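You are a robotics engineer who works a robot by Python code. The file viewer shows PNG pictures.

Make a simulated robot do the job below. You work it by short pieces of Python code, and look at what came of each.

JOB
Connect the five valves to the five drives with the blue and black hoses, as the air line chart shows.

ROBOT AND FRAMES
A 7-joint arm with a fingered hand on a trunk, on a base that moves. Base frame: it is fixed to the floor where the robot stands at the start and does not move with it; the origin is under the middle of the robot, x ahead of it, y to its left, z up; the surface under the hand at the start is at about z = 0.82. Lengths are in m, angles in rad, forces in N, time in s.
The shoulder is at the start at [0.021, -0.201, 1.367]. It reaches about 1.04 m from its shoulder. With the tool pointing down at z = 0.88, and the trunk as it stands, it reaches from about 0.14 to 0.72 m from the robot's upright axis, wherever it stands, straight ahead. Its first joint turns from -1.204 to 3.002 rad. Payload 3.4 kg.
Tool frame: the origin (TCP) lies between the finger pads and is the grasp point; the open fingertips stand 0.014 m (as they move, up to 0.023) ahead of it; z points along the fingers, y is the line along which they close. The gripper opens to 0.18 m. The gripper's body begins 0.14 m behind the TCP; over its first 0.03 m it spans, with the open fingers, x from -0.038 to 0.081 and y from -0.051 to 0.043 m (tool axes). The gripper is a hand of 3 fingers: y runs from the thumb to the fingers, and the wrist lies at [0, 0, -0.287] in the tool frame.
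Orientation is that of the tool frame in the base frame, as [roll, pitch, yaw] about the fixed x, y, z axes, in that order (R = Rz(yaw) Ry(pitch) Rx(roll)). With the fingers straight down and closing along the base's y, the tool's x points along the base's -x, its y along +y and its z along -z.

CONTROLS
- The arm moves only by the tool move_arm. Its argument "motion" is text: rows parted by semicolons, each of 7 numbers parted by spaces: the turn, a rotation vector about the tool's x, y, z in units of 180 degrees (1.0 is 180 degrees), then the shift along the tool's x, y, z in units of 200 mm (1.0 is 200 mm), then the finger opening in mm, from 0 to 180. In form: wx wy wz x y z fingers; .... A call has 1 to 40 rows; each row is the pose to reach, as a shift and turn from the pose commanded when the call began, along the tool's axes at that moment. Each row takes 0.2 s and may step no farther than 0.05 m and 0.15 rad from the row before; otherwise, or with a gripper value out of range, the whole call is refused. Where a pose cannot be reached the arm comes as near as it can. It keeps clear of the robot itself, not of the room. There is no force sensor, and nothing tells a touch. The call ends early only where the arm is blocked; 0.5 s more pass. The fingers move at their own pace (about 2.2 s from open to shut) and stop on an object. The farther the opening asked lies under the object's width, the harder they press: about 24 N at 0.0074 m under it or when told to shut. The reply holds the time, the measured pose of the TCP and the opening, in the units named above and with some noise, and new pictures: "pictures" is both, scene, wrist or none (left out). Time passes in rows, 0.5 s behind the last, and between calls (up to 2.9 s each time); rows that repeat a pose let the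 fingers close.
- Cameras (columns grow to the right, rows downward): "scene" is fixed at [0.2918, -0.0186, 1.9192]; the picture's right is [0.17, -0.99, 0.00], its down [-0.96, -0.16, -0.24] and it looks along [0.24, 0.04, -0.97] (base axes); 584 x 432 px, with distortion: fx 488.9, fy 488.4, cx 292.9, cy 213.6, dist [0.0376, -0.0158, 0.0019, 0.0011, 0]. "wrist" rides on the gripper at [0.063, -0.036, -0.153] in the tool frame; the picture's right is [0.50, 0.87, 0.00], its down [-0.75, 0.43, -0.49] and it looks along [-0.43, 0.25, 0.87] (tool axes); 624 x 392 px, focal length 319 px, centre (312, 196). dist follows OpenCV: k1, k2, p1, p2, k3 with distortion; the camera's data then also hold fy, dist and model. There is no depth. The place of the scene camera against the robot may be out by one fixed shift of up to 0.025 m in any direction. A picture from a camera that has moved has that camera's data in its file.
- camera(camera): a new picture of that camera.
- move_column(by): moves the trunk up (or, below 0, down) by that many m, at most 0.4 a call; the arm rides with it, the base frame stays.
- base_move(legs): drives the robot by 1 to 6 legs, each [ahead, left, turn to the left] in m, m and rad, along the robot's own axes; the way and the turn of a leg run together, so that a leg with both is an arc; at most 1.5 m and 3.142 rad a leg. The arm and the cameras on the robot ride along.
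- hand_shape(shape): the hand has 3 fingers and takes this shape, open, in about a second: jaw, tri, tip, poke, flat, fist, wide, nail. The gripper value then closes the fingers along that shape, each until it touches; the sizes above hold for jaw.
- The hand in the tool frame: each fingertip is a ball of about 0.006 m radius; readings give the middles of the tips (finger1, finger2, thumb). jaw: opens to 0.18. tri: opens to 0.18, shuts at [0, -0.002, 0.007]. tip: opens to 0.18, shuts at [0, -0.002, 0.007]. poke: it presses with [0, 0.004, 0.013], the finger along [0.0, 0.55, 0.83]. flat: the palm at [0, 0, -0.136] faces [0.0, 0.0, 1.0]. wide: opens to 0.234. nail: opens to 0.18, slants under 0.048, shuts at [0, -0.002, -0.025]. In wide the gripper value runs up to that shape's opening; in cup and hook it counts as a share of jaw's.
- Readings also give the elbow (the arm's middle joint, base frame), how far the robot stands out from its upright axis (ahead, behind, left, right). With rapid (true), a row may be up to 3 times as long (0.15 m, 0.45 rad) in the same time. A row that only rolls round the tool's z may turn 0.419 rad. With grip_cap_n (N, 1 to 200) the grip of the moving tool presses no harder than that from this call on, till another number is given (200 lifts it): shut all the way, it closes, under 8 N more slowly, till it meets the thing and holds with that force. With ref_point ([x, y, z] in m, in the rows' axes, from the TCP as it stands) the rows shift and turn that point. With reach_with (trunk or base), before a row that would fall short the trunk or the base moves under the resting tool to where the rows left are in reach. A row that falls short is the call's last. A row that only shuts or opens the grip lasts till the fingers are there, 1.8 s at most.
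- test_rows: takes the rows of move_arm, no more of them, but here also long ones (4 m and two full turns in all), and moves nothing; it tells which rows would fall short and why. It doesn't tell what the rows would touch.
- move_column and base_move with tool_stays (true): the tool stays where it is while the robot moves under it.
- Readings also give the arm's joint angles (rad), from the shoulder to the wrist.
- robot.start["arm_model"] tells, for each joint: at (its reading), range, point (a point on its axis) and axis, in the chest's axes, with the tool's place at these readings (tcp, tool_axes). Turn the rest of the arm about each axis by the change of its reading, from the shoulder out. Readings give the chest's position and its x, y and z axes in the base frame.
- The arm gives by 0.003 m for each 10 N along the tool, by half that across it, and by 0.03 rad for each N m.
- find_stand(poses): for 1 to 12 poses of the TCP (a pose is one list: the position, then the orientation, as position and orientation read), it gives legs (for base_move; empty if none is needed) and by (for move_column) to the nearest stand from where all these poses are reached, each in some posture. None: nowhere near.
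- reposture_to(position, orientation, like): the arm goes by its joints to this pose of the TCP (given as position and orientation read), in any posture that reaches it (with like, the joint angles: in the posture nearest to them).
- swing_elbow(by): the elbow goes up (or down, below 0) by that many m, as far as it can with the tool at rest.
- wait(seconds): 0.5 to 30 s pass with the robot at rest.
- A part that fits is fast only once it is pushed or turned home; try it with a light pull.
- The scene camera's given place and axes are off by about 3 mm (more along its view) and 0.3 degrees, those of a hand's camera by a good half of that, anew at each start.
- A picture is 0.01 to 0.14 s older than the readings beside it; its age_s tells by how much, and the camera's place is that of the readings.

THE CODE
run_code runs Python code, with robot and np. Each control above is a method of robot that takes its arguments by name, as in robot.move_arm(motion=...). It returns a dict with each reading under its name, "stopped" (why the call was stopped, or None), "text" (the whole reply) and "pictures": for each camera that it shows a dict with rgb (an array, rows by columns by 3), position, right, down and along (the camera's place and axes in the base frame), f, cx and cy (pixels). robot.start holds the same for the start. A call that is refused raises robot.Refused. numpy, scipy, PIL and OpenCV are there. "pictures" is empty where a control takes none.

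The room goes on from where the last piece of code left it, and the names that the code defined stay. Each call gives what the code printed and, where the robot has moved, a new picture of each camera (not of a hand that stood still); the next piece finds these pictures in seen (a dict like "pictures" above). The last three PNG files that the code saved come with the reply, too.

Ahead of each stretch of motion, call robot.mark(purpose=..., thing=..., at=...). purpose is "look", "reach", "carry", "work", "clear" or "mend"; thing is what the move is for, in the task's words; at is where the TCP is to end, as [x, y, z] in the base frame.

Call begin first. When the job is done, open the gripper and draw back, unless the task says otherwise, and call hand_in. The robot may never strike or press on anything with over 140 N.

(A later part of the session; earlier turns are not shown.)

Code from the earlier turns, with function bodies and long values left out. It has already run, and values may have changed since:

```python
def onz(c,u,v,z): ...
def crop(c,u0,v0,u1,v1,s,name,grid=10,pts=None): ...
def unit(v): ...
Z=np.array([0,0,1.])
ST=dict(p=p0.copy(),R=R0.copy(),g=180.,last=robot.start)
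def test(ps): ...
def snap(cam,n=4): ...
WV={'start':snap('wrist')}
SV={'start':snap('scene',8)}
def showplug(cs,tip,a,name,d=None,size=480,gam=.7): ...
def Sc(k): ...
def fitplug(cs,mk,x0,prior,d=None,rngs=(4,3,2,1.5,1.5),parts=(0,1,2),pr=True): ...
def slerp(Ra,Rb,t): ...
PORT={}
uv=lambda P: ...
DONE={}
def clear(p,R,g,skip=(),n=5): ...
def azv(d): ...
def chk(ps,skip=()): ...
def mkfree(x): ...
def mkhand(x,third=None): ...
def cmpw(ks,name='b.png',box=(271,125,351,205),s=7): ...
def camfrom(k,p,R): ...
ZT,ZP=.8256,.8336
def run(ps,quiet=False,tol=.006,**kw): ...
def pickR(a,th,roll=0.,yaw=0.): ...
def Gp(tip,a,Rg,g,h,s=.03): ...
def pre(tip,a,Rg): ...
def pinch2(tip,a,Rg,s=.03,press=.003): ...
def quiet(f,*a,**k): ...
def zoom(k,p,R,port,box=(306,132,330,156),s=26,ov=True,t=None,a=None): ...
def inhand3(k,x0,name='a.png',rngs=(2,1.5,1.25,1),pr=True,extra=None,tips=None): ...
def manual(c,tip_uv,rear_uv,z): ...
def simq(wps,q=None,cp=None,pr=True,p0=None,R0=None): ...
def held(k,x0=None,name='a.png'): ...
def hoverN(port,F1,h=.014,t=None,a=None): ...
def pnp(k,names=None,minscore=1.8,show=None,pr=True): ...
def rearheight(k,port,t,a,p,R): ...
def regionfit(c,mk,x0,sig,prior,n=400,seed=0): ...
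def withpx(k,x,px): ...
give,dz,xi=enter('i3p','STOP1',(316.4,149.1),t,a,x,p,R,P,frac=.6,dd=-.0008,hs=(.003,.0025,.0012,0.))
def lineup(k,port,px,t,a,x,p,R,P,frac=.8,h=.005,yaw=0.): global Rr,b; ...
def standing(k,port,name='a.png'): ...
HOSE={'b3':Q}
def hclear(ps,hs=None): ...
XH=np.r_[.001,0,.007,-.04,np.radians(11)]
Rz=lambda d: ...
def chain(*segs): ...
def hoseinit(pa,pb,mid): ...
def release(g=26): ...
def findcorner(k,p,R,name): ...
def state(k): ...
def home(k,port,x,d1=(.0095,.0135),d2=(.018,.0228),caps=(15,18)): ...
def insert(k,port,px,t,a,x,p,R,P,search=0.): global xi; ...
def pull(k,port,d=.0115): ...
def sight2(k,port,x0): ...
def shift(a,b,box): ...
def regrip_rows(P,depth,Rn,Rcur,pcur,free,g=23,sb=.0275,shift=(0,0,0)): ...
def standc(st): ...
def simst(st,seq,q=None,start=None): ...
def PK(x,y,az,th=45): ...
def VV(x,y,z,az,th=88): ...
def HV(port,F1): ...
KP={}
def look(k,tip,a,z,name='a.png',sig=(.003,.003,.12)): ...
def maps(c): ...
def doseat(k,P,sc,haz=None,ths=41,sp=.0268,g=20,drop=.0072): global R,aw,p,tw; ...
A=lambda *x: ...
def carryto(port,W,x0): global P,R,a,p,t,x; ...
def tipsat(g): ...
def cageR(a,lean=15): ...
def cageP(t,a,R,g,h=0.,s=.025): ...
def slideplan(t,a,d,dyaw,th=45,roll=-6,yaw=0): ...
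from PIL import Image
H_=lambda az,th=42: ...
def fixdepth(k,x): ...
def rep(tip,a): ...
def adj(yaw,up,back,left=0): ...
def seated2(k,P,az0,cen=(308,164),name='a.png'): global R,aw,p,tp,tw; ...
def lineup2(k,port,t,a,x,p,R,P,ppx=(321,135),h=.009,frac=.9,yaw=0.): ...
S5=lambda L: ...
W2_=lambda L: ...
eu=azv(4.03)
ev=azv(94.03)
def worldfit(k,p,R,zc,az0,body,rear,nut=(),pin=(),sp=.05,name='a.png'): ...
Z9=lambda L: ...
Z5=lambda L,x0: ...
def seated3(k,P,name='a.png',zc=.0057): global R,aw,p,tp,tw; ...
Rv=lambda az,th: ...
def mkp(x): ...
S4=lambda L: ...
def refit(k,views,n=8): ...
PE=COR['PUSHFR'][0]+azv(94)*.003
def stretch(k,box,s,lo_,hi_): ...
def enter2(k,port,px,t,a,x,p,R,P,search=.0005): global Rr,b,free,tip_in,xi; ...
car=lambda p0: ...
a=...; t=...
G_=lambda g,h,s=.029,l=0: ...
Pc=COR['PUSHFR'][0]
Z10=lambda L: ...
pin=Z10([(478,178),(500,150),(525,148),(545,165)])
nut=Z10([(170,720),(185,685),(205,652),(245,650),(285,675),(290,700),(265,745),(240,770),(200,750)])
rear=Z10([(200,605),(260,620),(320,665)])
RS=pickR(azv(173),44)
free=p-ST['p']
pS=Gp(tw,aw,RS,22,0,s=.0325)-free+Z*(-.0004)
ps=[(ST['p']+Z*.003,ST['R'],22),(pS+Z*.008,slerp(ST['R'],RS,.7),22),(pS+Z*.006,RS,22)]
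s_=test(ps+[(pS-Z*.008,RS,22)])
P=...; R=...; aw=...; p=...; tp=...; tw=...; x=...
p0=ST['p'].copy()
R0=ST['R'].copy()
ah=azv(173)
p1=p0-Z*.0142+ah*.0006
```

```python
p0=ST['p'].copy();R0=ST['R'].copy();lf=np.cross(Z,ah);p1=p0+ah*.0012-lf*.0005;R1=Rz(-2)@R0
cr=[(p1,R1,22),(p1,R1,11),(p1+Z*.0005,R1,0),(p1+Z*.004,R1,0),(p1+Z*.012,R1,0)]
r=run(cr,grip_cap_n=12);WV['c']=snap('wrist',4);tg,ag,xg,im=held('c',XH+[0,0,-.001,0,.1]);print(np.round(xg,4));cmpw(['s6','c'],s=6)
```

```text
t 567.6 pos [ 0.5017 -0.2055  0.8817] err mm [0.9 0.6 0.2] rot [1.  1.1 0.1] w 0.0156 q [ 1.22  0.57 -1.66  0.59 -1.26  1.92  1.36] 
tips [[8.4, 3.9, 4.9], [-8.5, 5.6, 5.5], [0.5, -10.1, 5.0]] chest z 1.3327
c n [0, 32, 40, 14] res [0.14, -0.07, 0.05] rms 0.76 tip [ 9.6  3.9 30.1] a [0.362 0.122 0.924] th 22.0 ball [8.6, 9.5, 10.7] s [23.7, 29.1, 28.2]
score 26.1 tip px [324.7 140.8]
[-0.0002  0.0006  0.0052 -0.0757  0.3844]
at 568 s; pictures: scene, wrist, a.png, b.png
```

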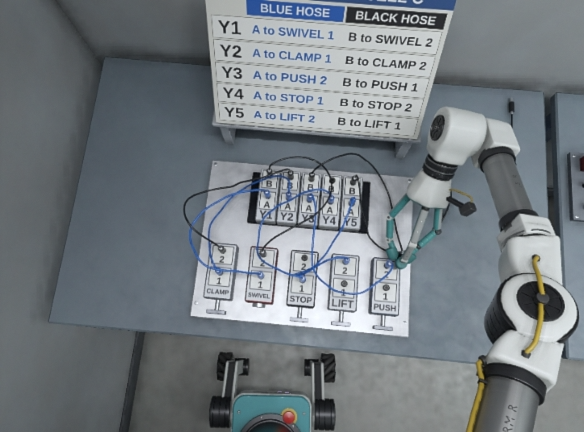

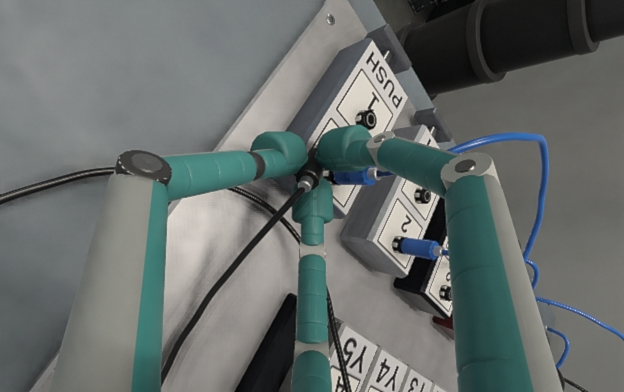

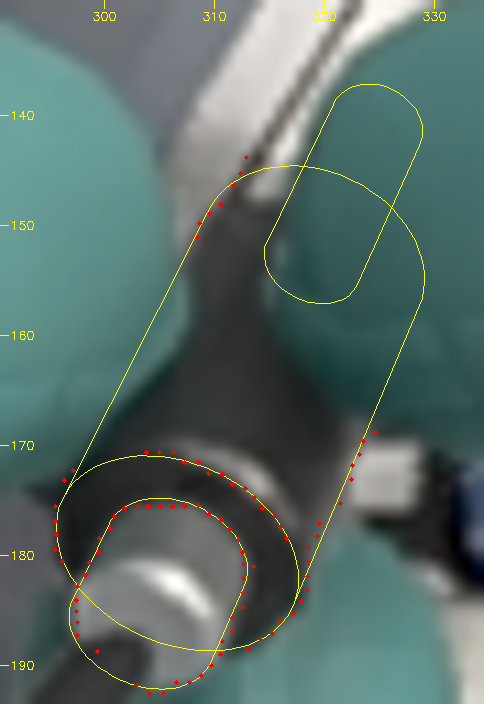

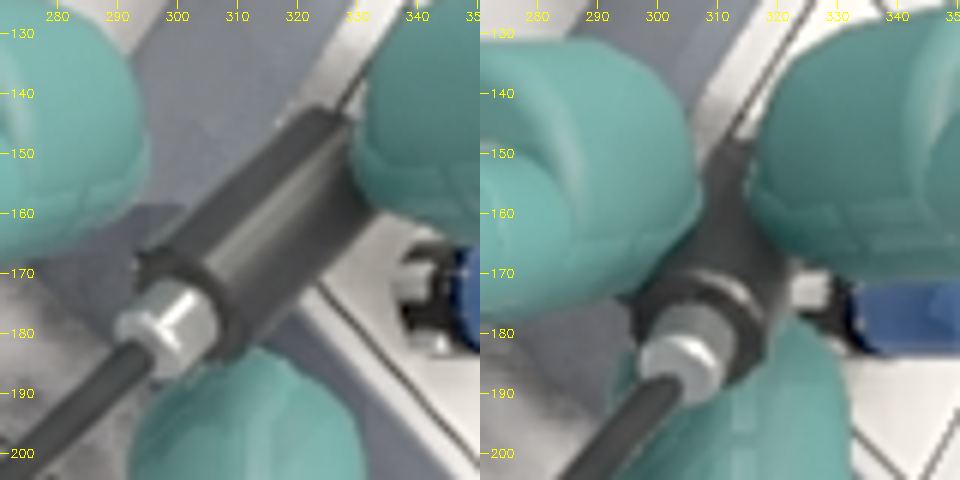

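```python
tg,ag=mkhand(np.array([0,0,.005,-.02,.28]))
for F1 in(275,285,295,305):
    ph,Ri=hoverN('PUSH1',F1,.012,tg,ag);pe=ph-Z*.026;q,wst=simq([(ST['p']+Z*.07,ST['R'],0),(ph+Z*.16,Ri,0),(pe,Ri,0)],pr=False)
    print(F1,np.round(q,2),round(wst,2),clear(pe,Ri,10,skip=('fPUSH1','PUSH'),n=2),[(h[0],float(h[1]),h[3],h[4]) for h in hclear([(pe,Ri,10)]) if h[1]<12])
ph,Ri=hoverN('PUSH1',292,.016,tg,ag);p1=ST['p'].copy();R1=ST['R'].copy()
W=[(p1+[.006,-.008,.03],R1,0),(np.array([.495,-.205,.99]),slerp(R1,Ri,.22),0),(np.array([.46,-.15,1.085]),slerp(R1,Ri,.55),0),(np.array([.425,-.135,1.10]),slerp(R1,Ri,.82),0),(np.array([.42,-.19,1.04]),Ri,0),(np.array([.428,-.212,.97]),Ri,0),(ph+[-.002,-.01,.015],Ri,0),(ph,Ri,0)]
ps=chain((W,dict(vmax=.035,wmax=.13)));print(len(ps),test(ps)[:200],chk(ps[1:]),hclear(ps));T_=np.array([q+R_@tg for q,R_,g in ps])
for k_,Q in HOSE.items():
    D=np.linalg.norm(T_[:,None]-Q[None],axis=2);print(k_,round(D.min()*1e3),np.unravel_index(D.argmin(),D.shape)[0],end='; ')
```

```text
275 [ 1.41  1.25 -1.87  1.84 -1.48  1.    0.03] 0.05 [(5.5, 'plugPUSH2', 'T.1.0'), (26.0, 'fPUSH2', 'T.0.3')] [('b4', 3.0, 'T.1.3', [0.47, -0.185, 0.932])]
285 [ 1.42  1.22 -1.87  1.8  -1.44  1.04 -0.16] 0.05 [(10.7, 'plugPUSH2', 'T.1.0'), (27.5, 'fPUSH2', 'T.0.3')] [('b4', 8.4, 'T.1.5', [0.467, -0.184, 0.936])]
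295 [ 1.43  1.19 -1.88  1.76 -1.41  1.09 -0.34] 0.05 [(16.6, 'plugPUSH2', 'T.1.0'), (29.5, 'fPUSH2', 'T.0.2')] []
305 [ 1.45  1.15 -1.9   1.73 -1.39  1.14 -0.51] 0.05 [(22.1, 'plugPUSH2', 'T.0.8'), (28.9, 'fPUSH2', 'F1.0.3')] []
24 every row is in reach
fingertips at the last pose, as now bent (base frame): [[0.44, -0.193, 0.911], [0.425, -0.183, 0.915], [0.442, -0.177, 0.915]] (22.8, 'plugPUSH2', 'F2.0.0', 0) [('b3', np.float64(123.8), 0, 'F2.2.0', [0.599, -0.044, 0.907]), ('b2', np.float64(213.2), 0, 'F2.2.0', [0.596, 0.048, 0.911]), ('b1', np.float64(238.6), 23, 'T.1.0', [0.416, 0.078, 0.905]), ('b4', np.float64(-3.4), 22, 'T.0.8', [0.452, -0.178, 0.948]), ('b5', np.float64(56.2), 23, 'T.1.0', [0.476, -0.103, 0.924]), ('k2', np.float64(126.1), 2, 'F2.2.0', [0.589, -0.034, 0.956])]
b3 176 23; b2 281 0; b1 263 23; b4 25 2; b5 96 23; k2 199 8;
at 568 s; pictures: scene, wrist
```

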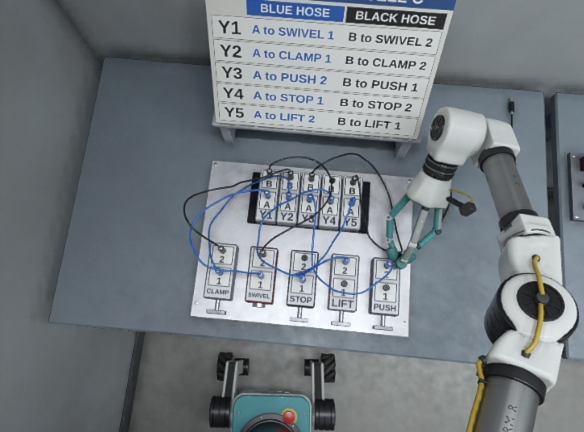

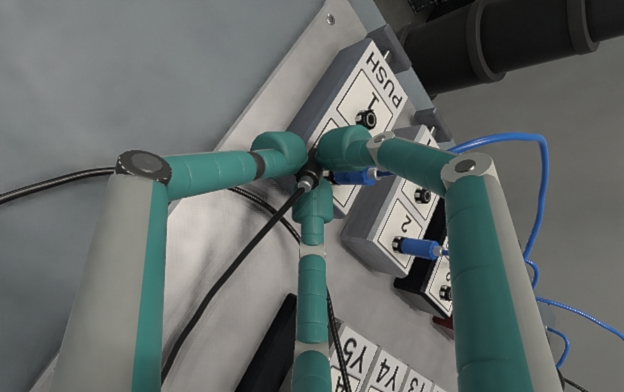

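```python
robot.mark(purpose='carry',thing='black plug to PUSH 1',at=ph.tolist())
carryto('PUSH1',W,np.array([0,0,.005,-.02,.28]))
```

```text
26 every row is in reach
 (17.7, 'plugPUSH2', 'F1.0.2', 0)
t 573.9 pos [ 0.4349 -0.1846  0.9195] err mm [0.4 1.5 1.3] rot [ 5.1  1.2 -1.5] w 0.0124 q [ 1.22  1.22 -1.54  1.81 -1.48  1.23 -0.24] 
tips [[7.2, 3.7, 5.8], [-9.8, 4.5, 6.3], [-0.3, -8.6, 4.9]] chest z 1.3343
h n [7, 28, 37, 15] res [-0.04, 0.12, -0.22, 0.13] rms 0.48 tip [ 2.9  2.4 29.9] a [0.179 0.073 0.981] th 11.0 ball [9.0, 9.2, 9.2] s [22.8, 25.3, 25.9]
score 27.7 tip px [316.9 148.8]
rings ['STOP2', 'LIFT1', 'PUSH1'] res 0.2 vs cmd [-0.3  1.2  1.7] [ 6.2  1.  -1.3]
ring points 25 port shift mm [-0.13 -0.  ]
tip-port [-2.4  4.  19.7] axis [-0.028  0.089 -0.996] port px [329.2 130.2]
at 574 s; pictures: scene, wrist, a.png
```

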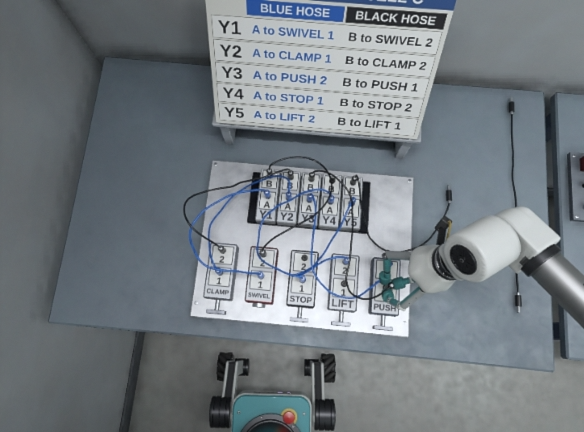

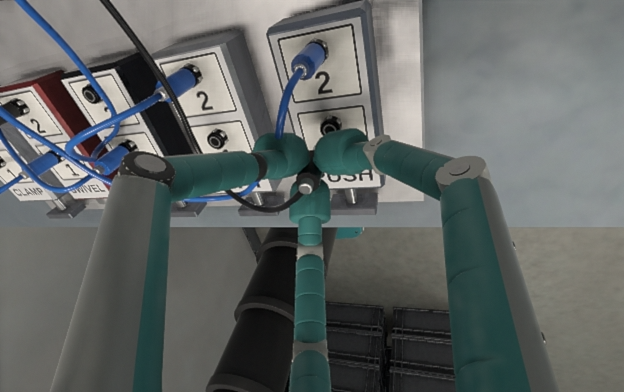

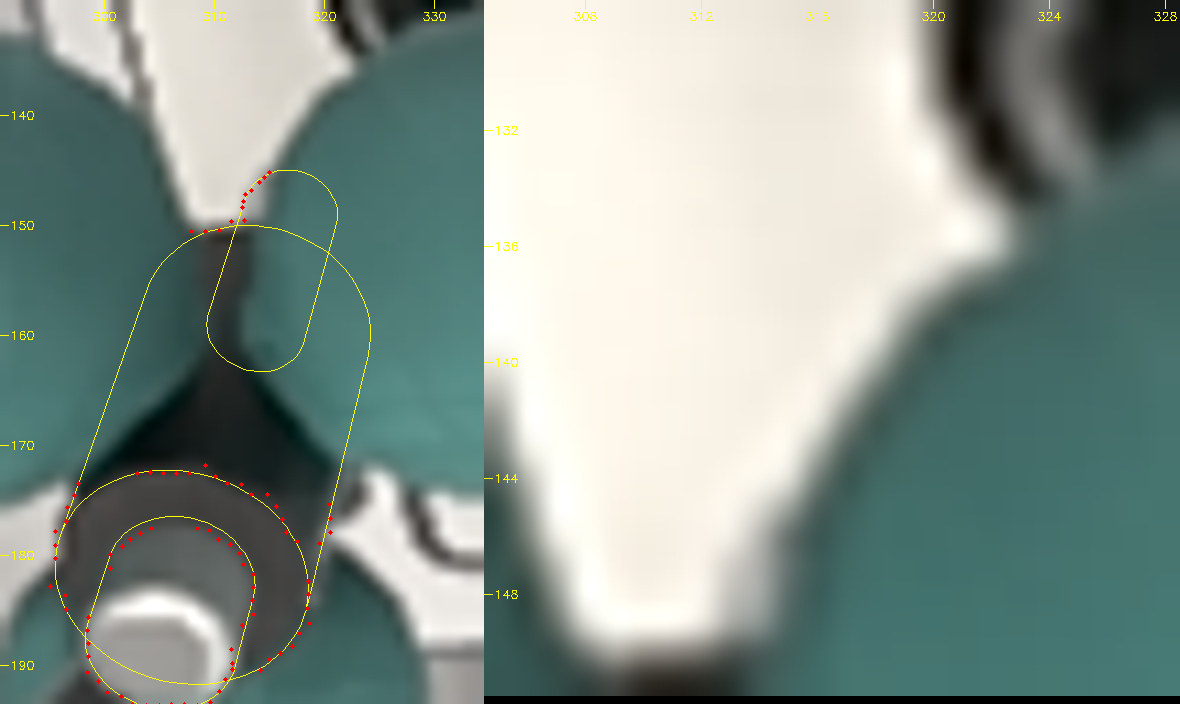

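```python
px=np.array([316.8,148.9]);xs=x.copy()
t,a,x,p,R,P=lineup('h2','PUSH1',px,t,a,x,p,R,P,frac=.8,h=.006)
t,a,x=withpx('h2',xs,px);print(np.round(R@a,3),np.round((p+R@t-P)*1e3,1))
Image.fromarray(zoom('h2',p,R,'PUSH1',box=(304,134,328,158),s=26)).save('b.png')
```

```text
t 575.0 pos [ 0.4414 -0.1895  0.9039] err mm [ 2.5 -0.2  0.2] rot [ 2.3 -1.4 -0.4] w 0.0124 q [ 1.22  1.18 -1.55  1.81 -1.57  1.25 -0.18] 
tips [[7.2, 3.7, 5.8], [-9.8, 4.5, 6.3], [-0.3, -8.6, 4.9]] chest z 1.3343
h2 n [11, 25, 23, 12] res [-0.04, -0.15, -0.06, 0.01] rms 0.65 tip [ 1.1  1.2 29.7] a [0.117 0.04  0.992] th 6.9 ball [9.5, 9.2, 8.9] s [22.9, 24.3, 25.1]
score 25.4 tip px [313.6 150.5]
rings ['STOP2'] res 0.0 vs cmd [1.7 0.  0.3] [ 3.3 -1.4  0. ]
ring points 0
tip-port [ 3.9 -0.5  4.3] axis [-0.032  0.08  -0.996] port px [314.9 152.8]
h2 n [4, 30, 38, 12] res [0.59, -0.14, 0.01, 0.05] rms 0.63 tip [ 2.8  2.3 30. ] a [0.178 0.071 0.981] th 10.9 ball [9.1, 9.1, 9.2] s [22.9, 25.4, 26.0]
[-0.003  0.017 -1.   ] [ 4.5 -2.4  3.5]
at 575 s; pictures: scene, wrist, a.png, b.png
```

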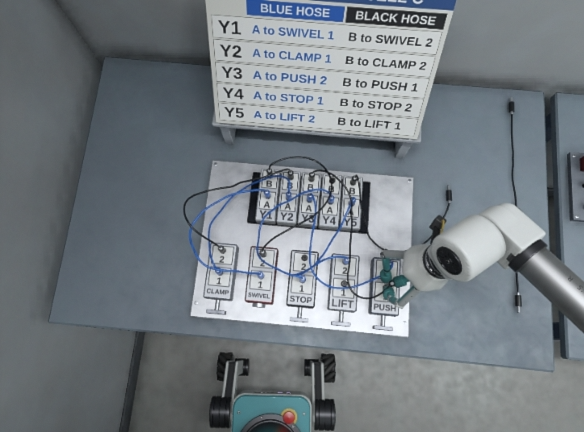

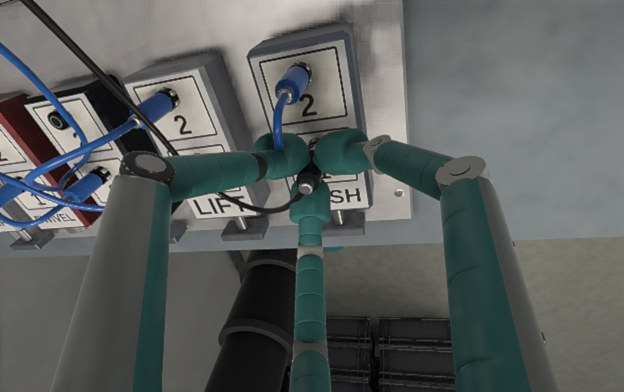

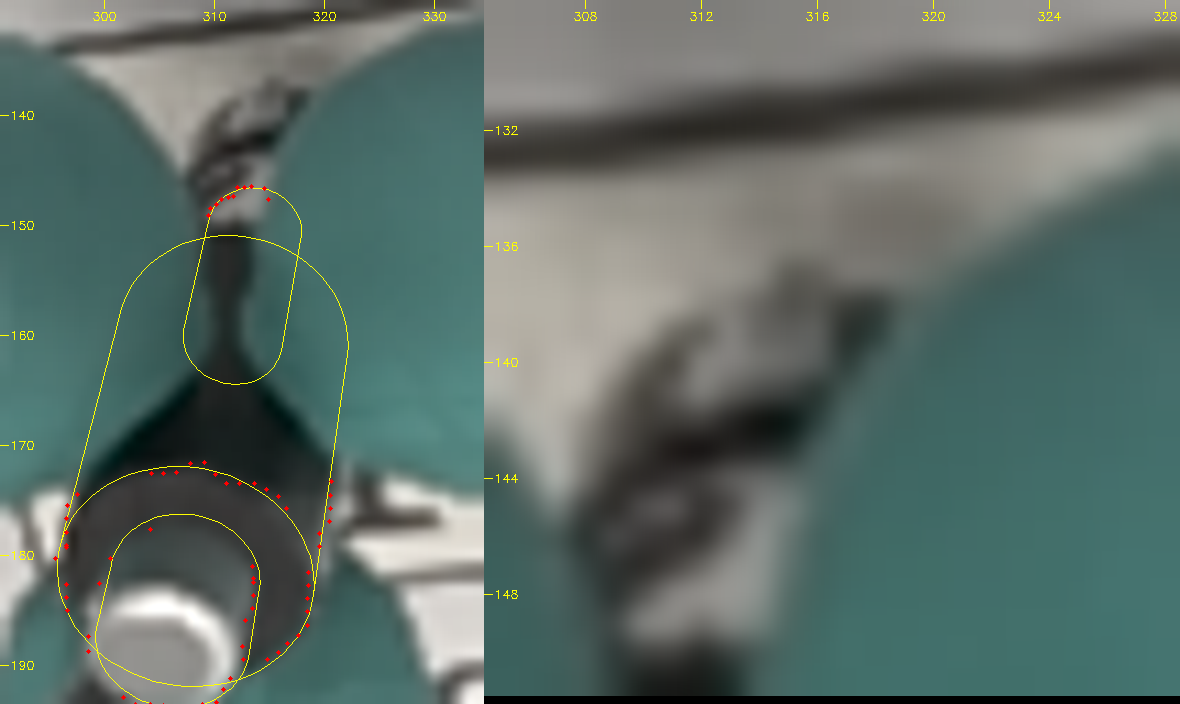

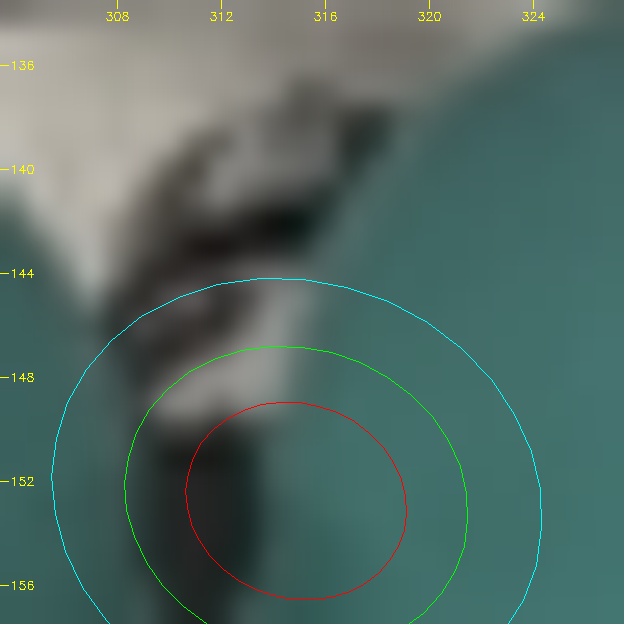

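```python
px=np.array([316.8,148.0]);t,a,x=withpx('h2',x,px);xs=x.copy()
t,a,x,p,R,P=lineup('h2','PUSH1',px,t,a,x,p,R,P,frac=0.001,h=.0045)
t,a,x=withpx('h2',xs,px);print(np.round(R@a,3),np.round((p+R@t-P)*1e3,1))
Image.fromarray(zoom('h2',p,R,'PUSH1',box=(304,134,328,158),s=26)).save('b.png')
```

```text
h2 n [5, 29, 39, 11] res [0.19, -0.13, -0.04, 0.04] rms 0.49 tip [ 3.2  2.1 30.2] a [0.193 0.062 0.979] th 11.5 ball [9.1, 9.1, 9.2] s [23.0, 25.8, 26.1]
t 576.0 pos [ 0.4388 -0.1874  0.9049] err mm [3.1 0.2 1. ] rot [ 1.6 -0.8 -1.2] w 0.0124 q [ 1.22  1.18 -1.55  1.82 -1.58  1.25 -0.16] 
tips [[7.2, 3.7, 5.8], [-9.8, 4.5, 6.3], [-0.3, -8.6, 4.9]] chest z 1.3343
h2 n [7, 30, 36, 12] res [0.0, -0.0, 0.04, 0.19] rms 0.48 tip [ 3.3  2.3 30.2] a [0.192 0.067 0.979] th 11.5 ball [9.0, 9.1, 9.2] s [23.1, 25.8, 26.2]
score 24.4 tip px [317. 148.]
rings ['STOP2'] res 0.1 vs cmd [ 2.2 -0.3  1.2] [ 2.   0.2 -0.6]
ring points 0
tip-port [ 2.1 -1.3  4.3] axis [ 0.009  0.01  -1.   ] port px [316.5 147.9]
h2 n [8, 29, 36, 12] res [0.04, 0.01, -0.0, 0.1] rms 0.56 tip [ 3.3  2.1 30.2] a [0.192 0.064 0.979] th 11.4 ball [9.1, 9.1, 9.2] s [23.0, 25.7, 26.1]
[ 0.011  0.013 -1.   ] [ 2.2 -1.2  4.3]
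at 576 s; pictures: scene, wrist, a.png, b.png
```

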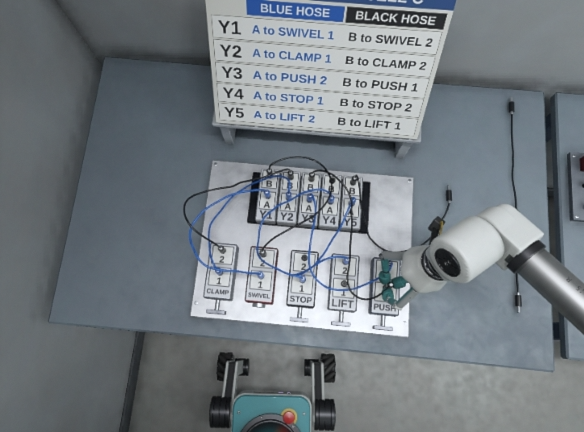

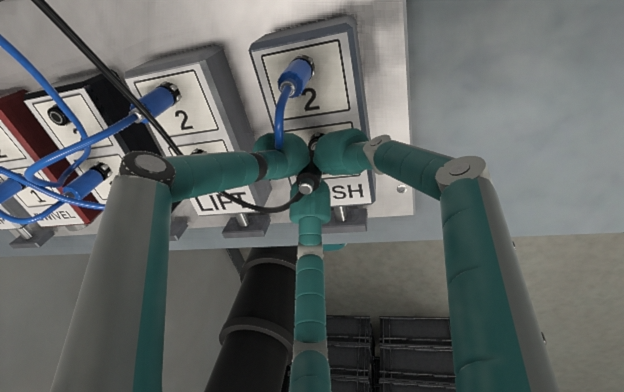

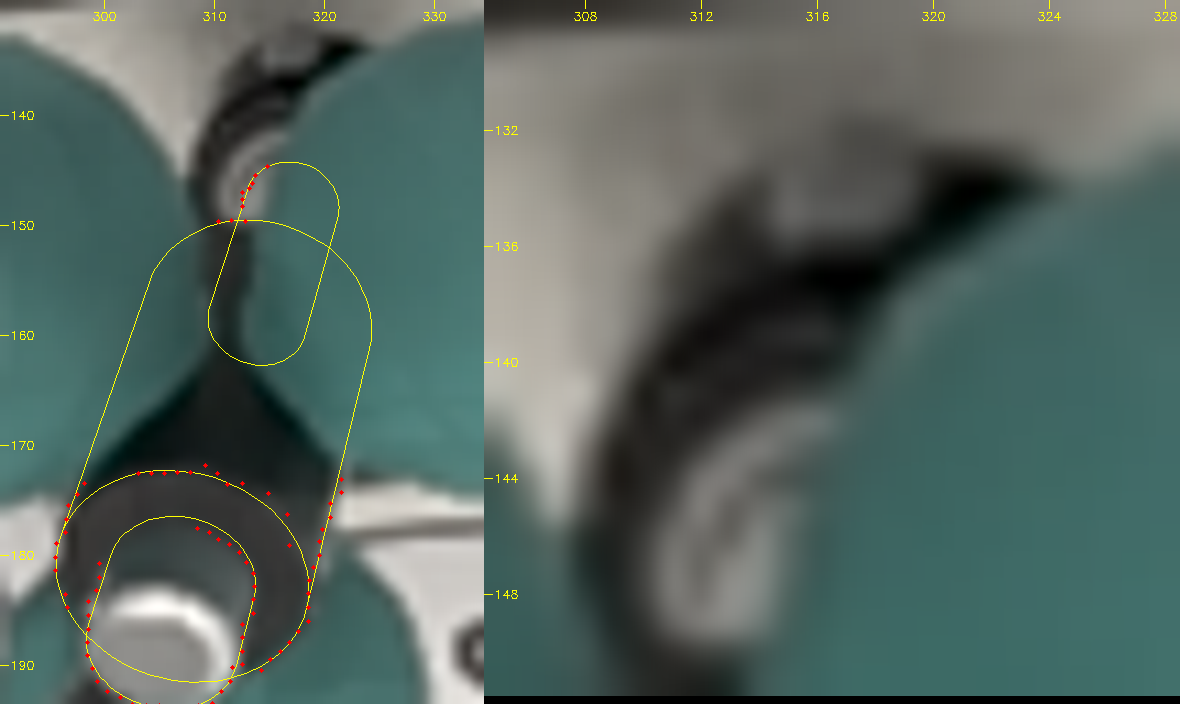

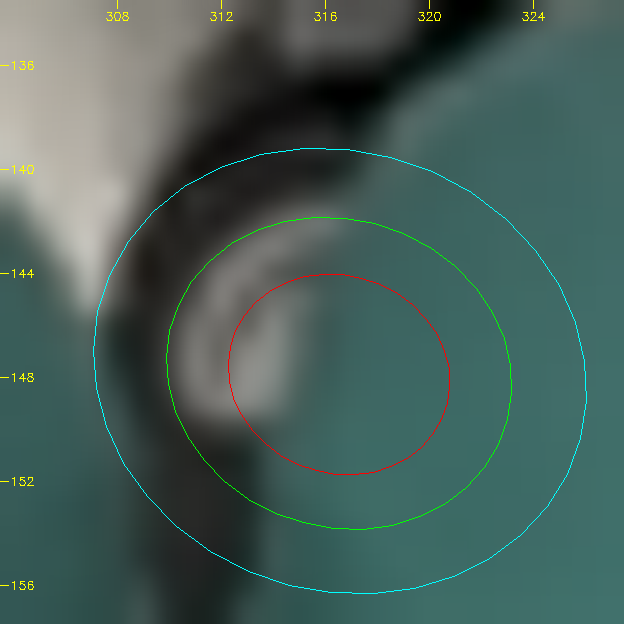

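```python
px=np.array([317.0,148.0]);c=camfrom('h2',p,R);P=onz(c,316.8,147.5,PORT['PUSH1'][2]);WV['h2']=WV.pop('h2')
if enter2('ip1','PUSH1',px,t,a,x,p,R,P): print(home('p1','PUSH1',xi))
```

```text
t 577.8 pos [ 0.436  -0.1868  0.8957] err mm [ 2.7 -0.5  2.2] rot [ 2.4 -1.4 -0.4] w 0.0125 q [ 1.21  1.18 -1.56  1.82 -1.59  1.24 -0.16] 
tips [[7.2, 3.7, 5.8], [-9.8, 4.5, 6.3], [-0.3, -8.6, 4.9]] chest z 1.3344
ip1 n [5, 30, 36, 12] res [0.05, 0.01, 0.01, 0.23] rms 0.63 tip [ 3.7  1.8 29.8] a [0.213 0.052 0.976] th 12.2 ball [9.1, 9.2, 9.2] s [22.6, 25.7, 25.7]
give mm [-0.7  0.2  1.4] plug moved in hand [ 0.5 -0.4 -0.4] [-0.2 -0.  -0.2] tip-port [-0.5  0.5 -4.4] twist [-5.  2.  5.]
ip1 rear disc px [306.8 182.8] depth of pin mm 2.4 miss 0.7
j1p1 give [-0.2  0.   5.2] twist [-3.  3.  5.]
jp1 give [0.  0.4 8.8] twist [4. 6. 6.]
jp1 n [1, 27, 23, 6] res [-0.03, -0.02, -0.1, 0.17] rms 0.5 tip [ 1.7  1.4 27. ] a [0.136 0.059 0.989] th 8.5 ball [8.5, 8.6, 8.7] s [20.8, 22.3, 22.7]
score 21.6 tip px [314.5 151.5]
tip-port [ -0.5   1.5 -11.5]
jp1 rear disc px [306.4 184.1] depth of pin mm 12.3 miss 0.3
True
at 579 s; pictures: scene, wrist, b.png, a.png
```

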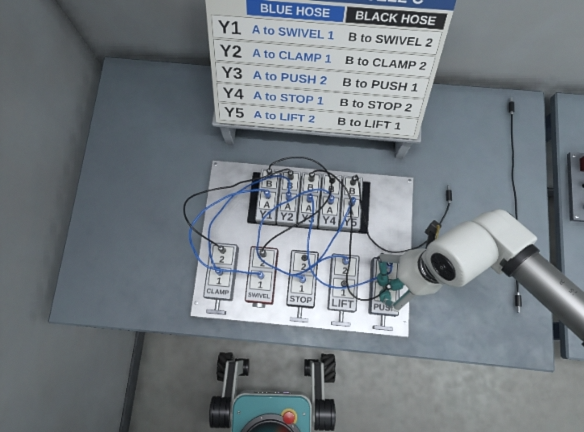

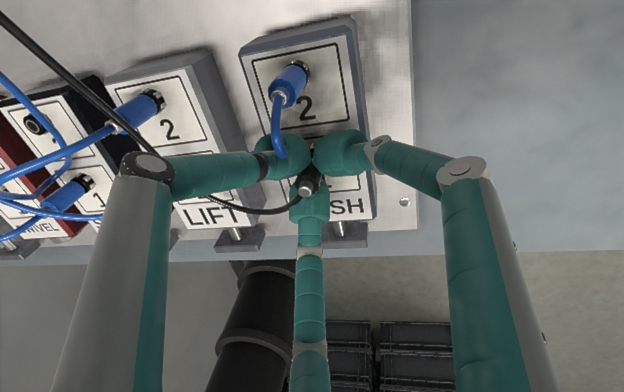

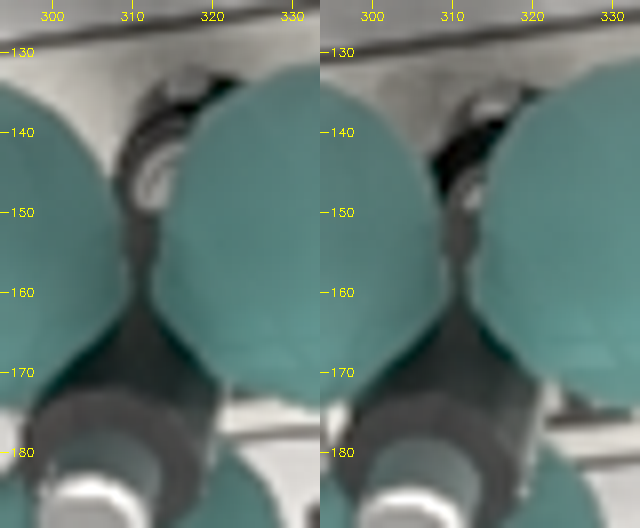

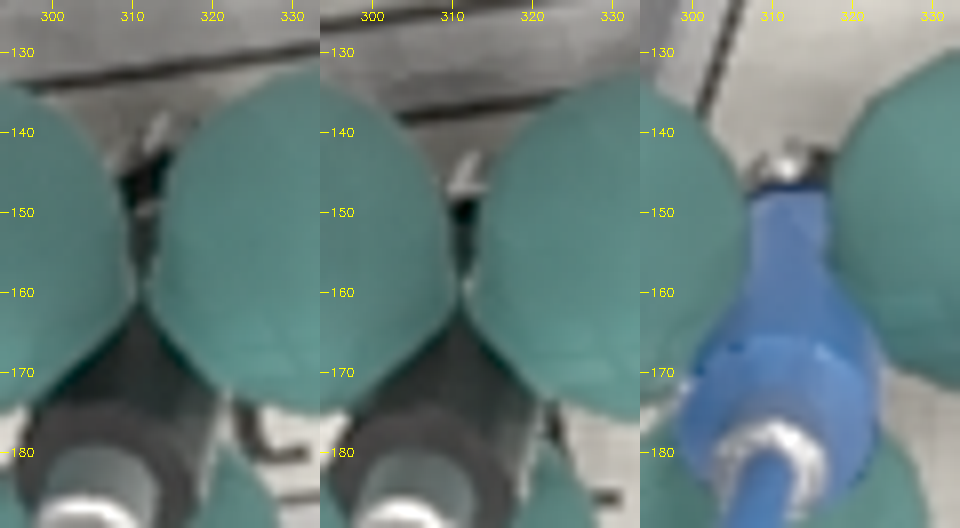

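```python
pull('kp1','PUSH1',.0105)
p3,R3,_=pnp('kp1',minscore=1.5);t2,a2,x2,im=inhand3('kp1',x,name=None,rngs=(2,1.25,1));rearheight('kp1','PUSH1',t2,a2,p3,R3)
Image.fromarray(np.hstack([stretch(k_,(302,138,322,158),16,0,90) for k_ in('jp1','kp1','ks2')])).save('a.png')
```

```text
kp1 give [-0.1  0.4 -1.9] twist [-5.  2.  4.]
rings ['STOP2'] res 0.0 vs cmd [ 2.1  0.1 -0.7] [ 1.7 -2.7 -0.6]
kp1 n [0, 28, 41, 14] res [0.01, -0.09, 0.15] rms 0.63 tip [ 3.   4.3 29.2] a [0.176 0.125 0.976] th 12.4 ball [9.2, 9.4, 9.8] s [22.8, 24.9, 25.9]
kp1 rear disc px [307.1 182.4] depth of pin mm 12.3 miss 0.4
at 580 s; pictures: scene, wrist, b.png, a.png
```

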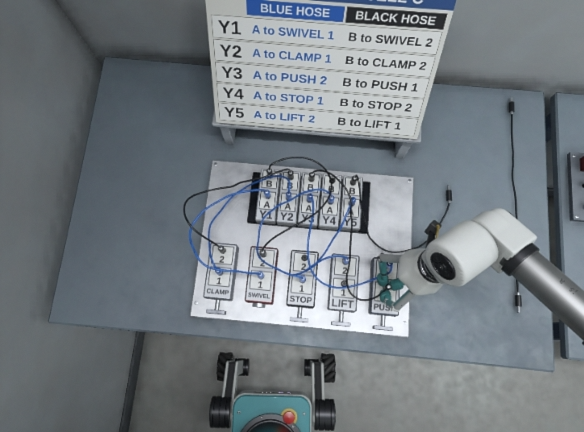

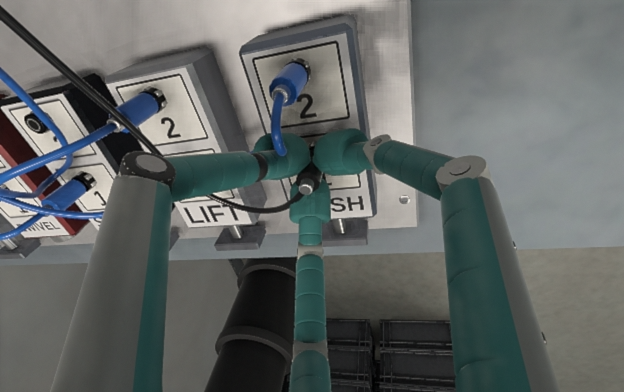

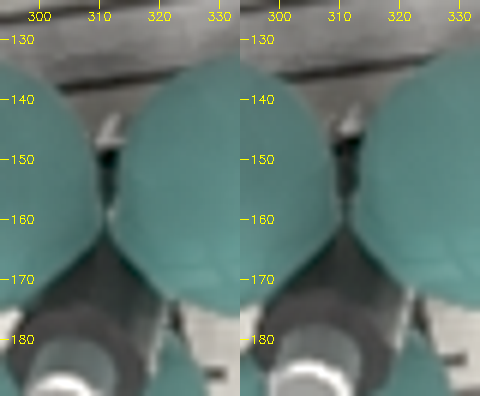

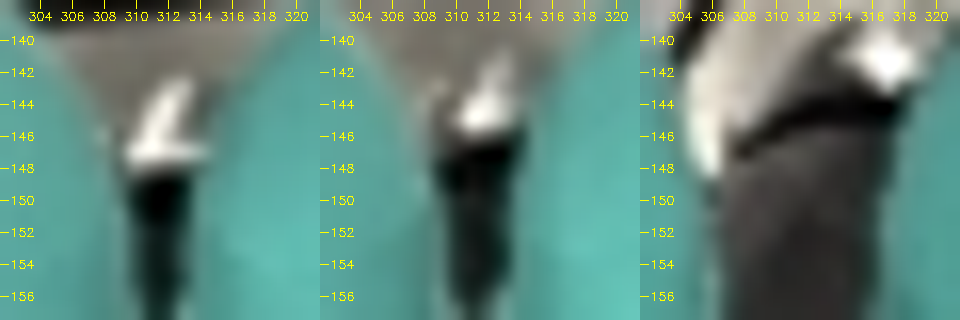

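```python
robot.mark(purpose='clear',thing='black plug in PUSH 1',at=(ST['p']+Z*.15).tolist())
rl=release(24);r=run(rl[:2],grip_cap_n=12);WV['rp1']=snap('wrist',8);standing('rp1','PUSH1','a.png');standing('rp1','PUSH2','c.png')
Image.fromarray(np.hstack([stretch(k_,(298,136,326,160),16,0,110) for k_ in('rp1','ks2')])).save('b.png')
```

```text
t 581.1 pos [ 0.4341 -0.1855  0.8882] err mm [0.8 0.8 1.2] rot [2.8 0.8 0.8] w 0.0265 q [ 1.19  1.18 -1.56  1.81 -1.6   1.22 -0.16] 
tips [[16.7, 10.2, 6.6], [-16.8, 9.9, 8.4], [0.1, -20.5, 7.0]] chest z 1.3352
rings ['STOP2'] res 0.1 vs cmd [0.5 0.3 0.9] [ 2.1 -0.  -0. ]
rp1 PUSH1 depth mm 11.4 tilt [-0.002  0.013] score 43.7
rings ['STOP2'] res 0.1 vs cmd [0.5 0.3 0.9] [ 2.1 -0.  -0. ]
rp1 PUSH2 depth mm 12.2 tilt [-0.017  0.007] score 11.2
at 581 s; pictures: scene, wrist, a.png, c.png, b.png
```

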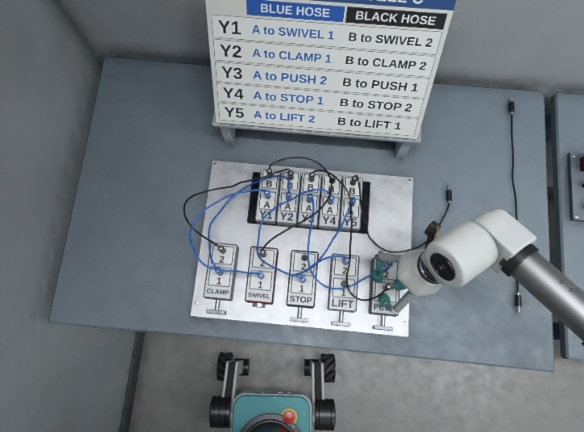

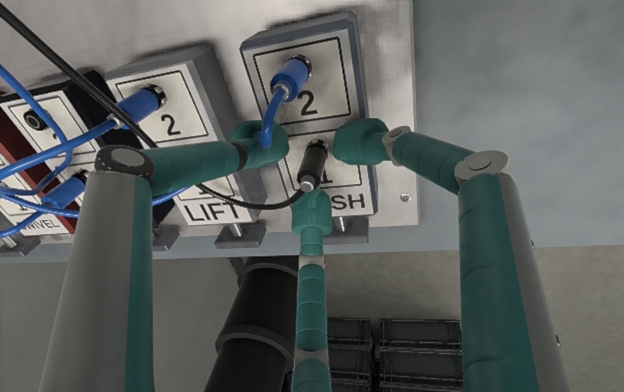

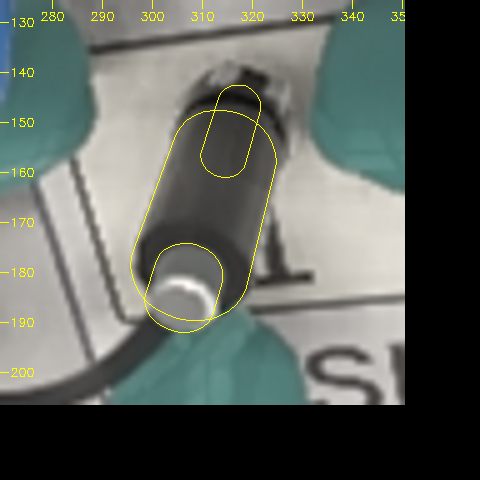

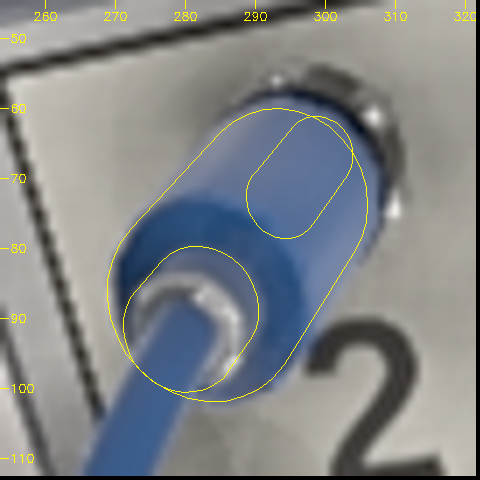

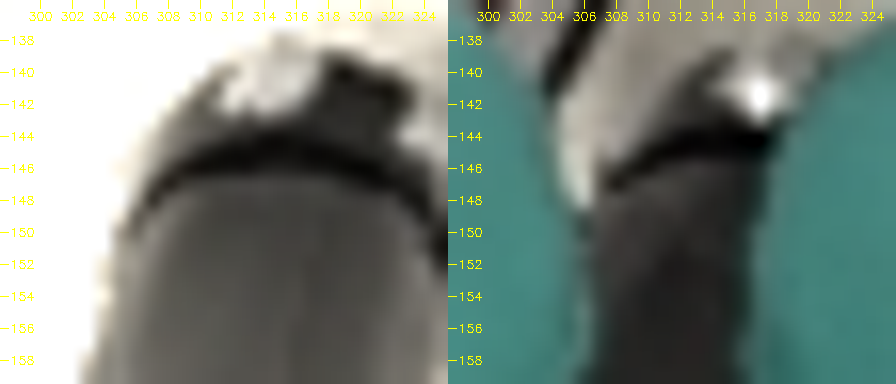

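```python
from scipy.ndimage import map_coordinates
def prof(k,u0,v0,d,w=(-1,0,1)):
    L=WV[k]['f32'].mean(2);d=unit(np.r_[d,0])[:2];n=np.array([d[1],-d[0]]);s=np.arange(-5,6.01,.5)
    return np.mean([map_coordinates(L,[v0+s*d[1]+n[1]*o,u0+s*d[0]+n[0]*o],order=1) for o in w],0)
for k_,u0,v0,d in(('rp1',316.5,145.3,(-.27,.96)),('rp1',312,145.4,(-.1,1)),('rp1',320,146.3,(-.45,.9)),('ks2',315,144.4,(-.2,1)),('js2',313,146.3,(-.2,1)),('kc2',316,145,(-.2,1)),('jc2',316,146.3,(-.2,1)),('ky3b',315,146.2,(-.2,1)),('ky2b',320,140.8,(-.2,1))):
    print(k_,' '.join('%3d'%v for v in prof(k_,u0,v0,d)))
```

```text
rp1  39  38  36  31  28  24  18  14   9   6   7  10  16  24  27  27  27  27  27  27  27  28  28
rp1  86  87  82  77  60  42  31  23  16   9   7   8  15  25  27  28  28  27  28  29  29  30  31
rp1  23  25  28  29  28  23  20  16  11   6   6  10  17  23  26  26  26  26  26  26  27  27  27
ks2  60  67  77  84  74  58  38  21  10   3   3   4   8  15  17  17  17  16  16  16  15  16  16
js2  59  61  57  51  41  27  18  11   7   5   4   4   8  14  18  18  18  17  16  15  13  13  13
kc2  55  57  59  56  53  44  31  19   9   5   2   3   6  11  16  17  18  17  17  17  18  18  18
jc2  61  62  64  68  72  74  60  38  21   6   1   2   4   9  13  16  17  17  17  18  18  17  16
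ky3b  70  57  50  47  45  41  34  28  22  18  17  19  23  32  39  40  40  40  40  40  39  37  35
ky2b  54  43  36  37  42  43  37  28  19  15  17  22  31  35  35  35  35  34  34  34  34  34  34
at 581 s; pictures: none, as the robot has not moved
```

```python
DONE['PUSH1']='black'
tn,an=manual(Sc('k3'),(518.5,312.5),(517.7,292),ZT);print(tn,np.degrees(np.arctan2(an[1],an[0])),KP['k5n']);tn=KP['k5n'][0];an=azv(184)
Rg=pickR(an,49,0,-3);pp=pre(tn,an,Rg)
p0=ST['p'].copy();R0=ST['R'].copy()
W1=[(p0+Z*.03,R0,24),(p0+Z*.075+[0,-.012,0],Rz(-3)@R0,24),(p0+Z*.115+[0,-.05,0],slerp(R0,Rg,.2),24)]
ps=chain((W1,dict(vmax=.03,wmax=.12)));W2=[(np.array([.455,-.35,.975]),slerp(R0,Rg,.6),26),(np.array([.478,-.455,.90]),slerp(R0,Rg,.93),26),(pp,Rg,26)]
ps2=chain(ps,(W2,dict(vmax=.045,wmax=.14)));s_=test(ps2+[(q_,Rg,g) for q_,_,g in pinch2(tn,an,Rg)]);print(len(ps),len(ps2),s_[:300],chk(ps2[1:],skip=('plugPUSH1',)))
r=run(ps);WV['m9']=snap('wrist',3);Image.fromarray(WV['m9']['rgb']).resize((1248,784),Image.LANCZOS).save('w.png')
```

```text
[ 0.4337 -0.4768  0.8256] -175.30238336661316 (array([ 0.4342, -0.4774,  0.8256]), array([-0.9929, -0.1193,  0.    ]))
8 22 every row is in reach
fingertips at the last pose, as now bent (base frame): [[0.446, -0.475, 0.841], [0.467, -0.457, 0.821], [0.469, -0.493, 0.821]] (20.0, 'table', 'T.0.3', 20)
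t 583.1 pos [ 0.4348 -0.2366  1.0027] err mm [ 1.5 -0.3  0.7] rot [ 4.3  2.6 -2.8] w 0.0242 q [ 1.4   1.22 -1.5   1.83 -1.5   1.59  0.22] 
tips [[16.0, 9.8, 6.8], [-15.9, 9.4, 7.5], [0.0, -19.7, 6.6]] chest z 1.3331
at 583 s; pictures: scene, wrist, w.png
```

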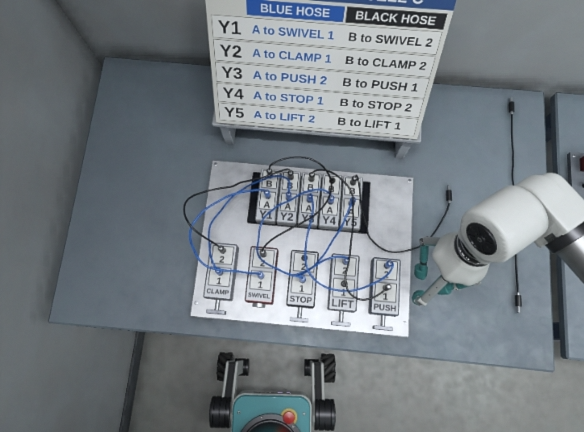

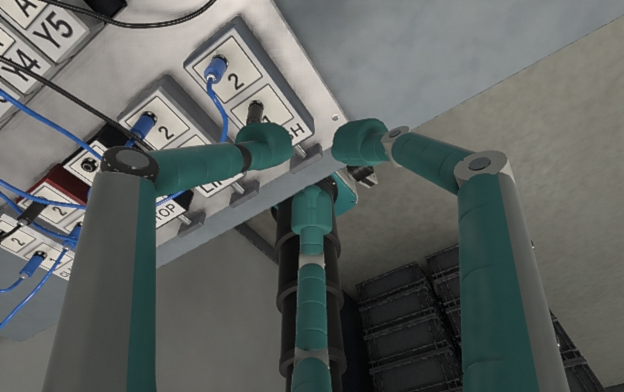

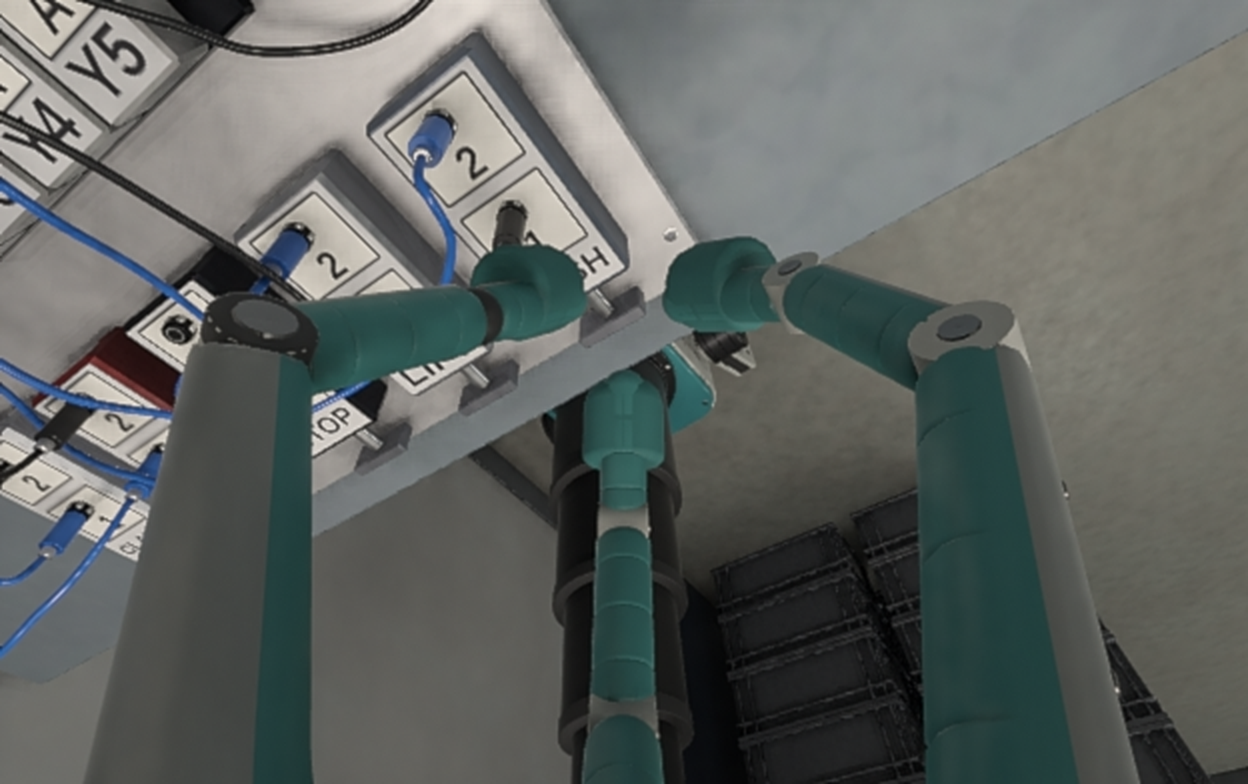

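```python
ps=chain((W2,dict(vmax=.045,wmax=.14)));s_=test(ps);print(len(ps),s_[:30],chk(ps))
if s_.startswith('every'):
    robot.mark(purpose='reach',thing='near plug of the last black hose',at=pp.tolist())
    run(ps);WV['k5']=snap('wrist');t,a=look('k5',tn,an,ZT)
    SV['k5']=snap('scene',4);crop(SV['k5'],230,130,430,330,5,'s.png')
```

```text
14 every row is in reach
fingerti (20.0, 'table', 'T.0.3', 13)
t 587.0 pos [ 0.4737 -0.4749  0.8519] err mm [ 2.1 -0.3 -1.6] rot [ 2.5  2.9 -1.5] w 0.0256 q [ 1.18  0.79 -1.68  0.38 -1.52  1.85  0.74] 
tips [[16.3, 9.9, 7.8], [-16.2, 9.3, 8.6], [-0.5, -20.1, 7.1]] chest z 1.3341
region score 41.6 [-4.1  2.9] 1.2
edges [[21, 67, 22]] rms 0.33
plug [ 0.4304 -0.4745  0.8256] -175.8 edge step mm [0.3 0. ]
at 587 s; pictures: scene, wrist, a.png, s.png
```

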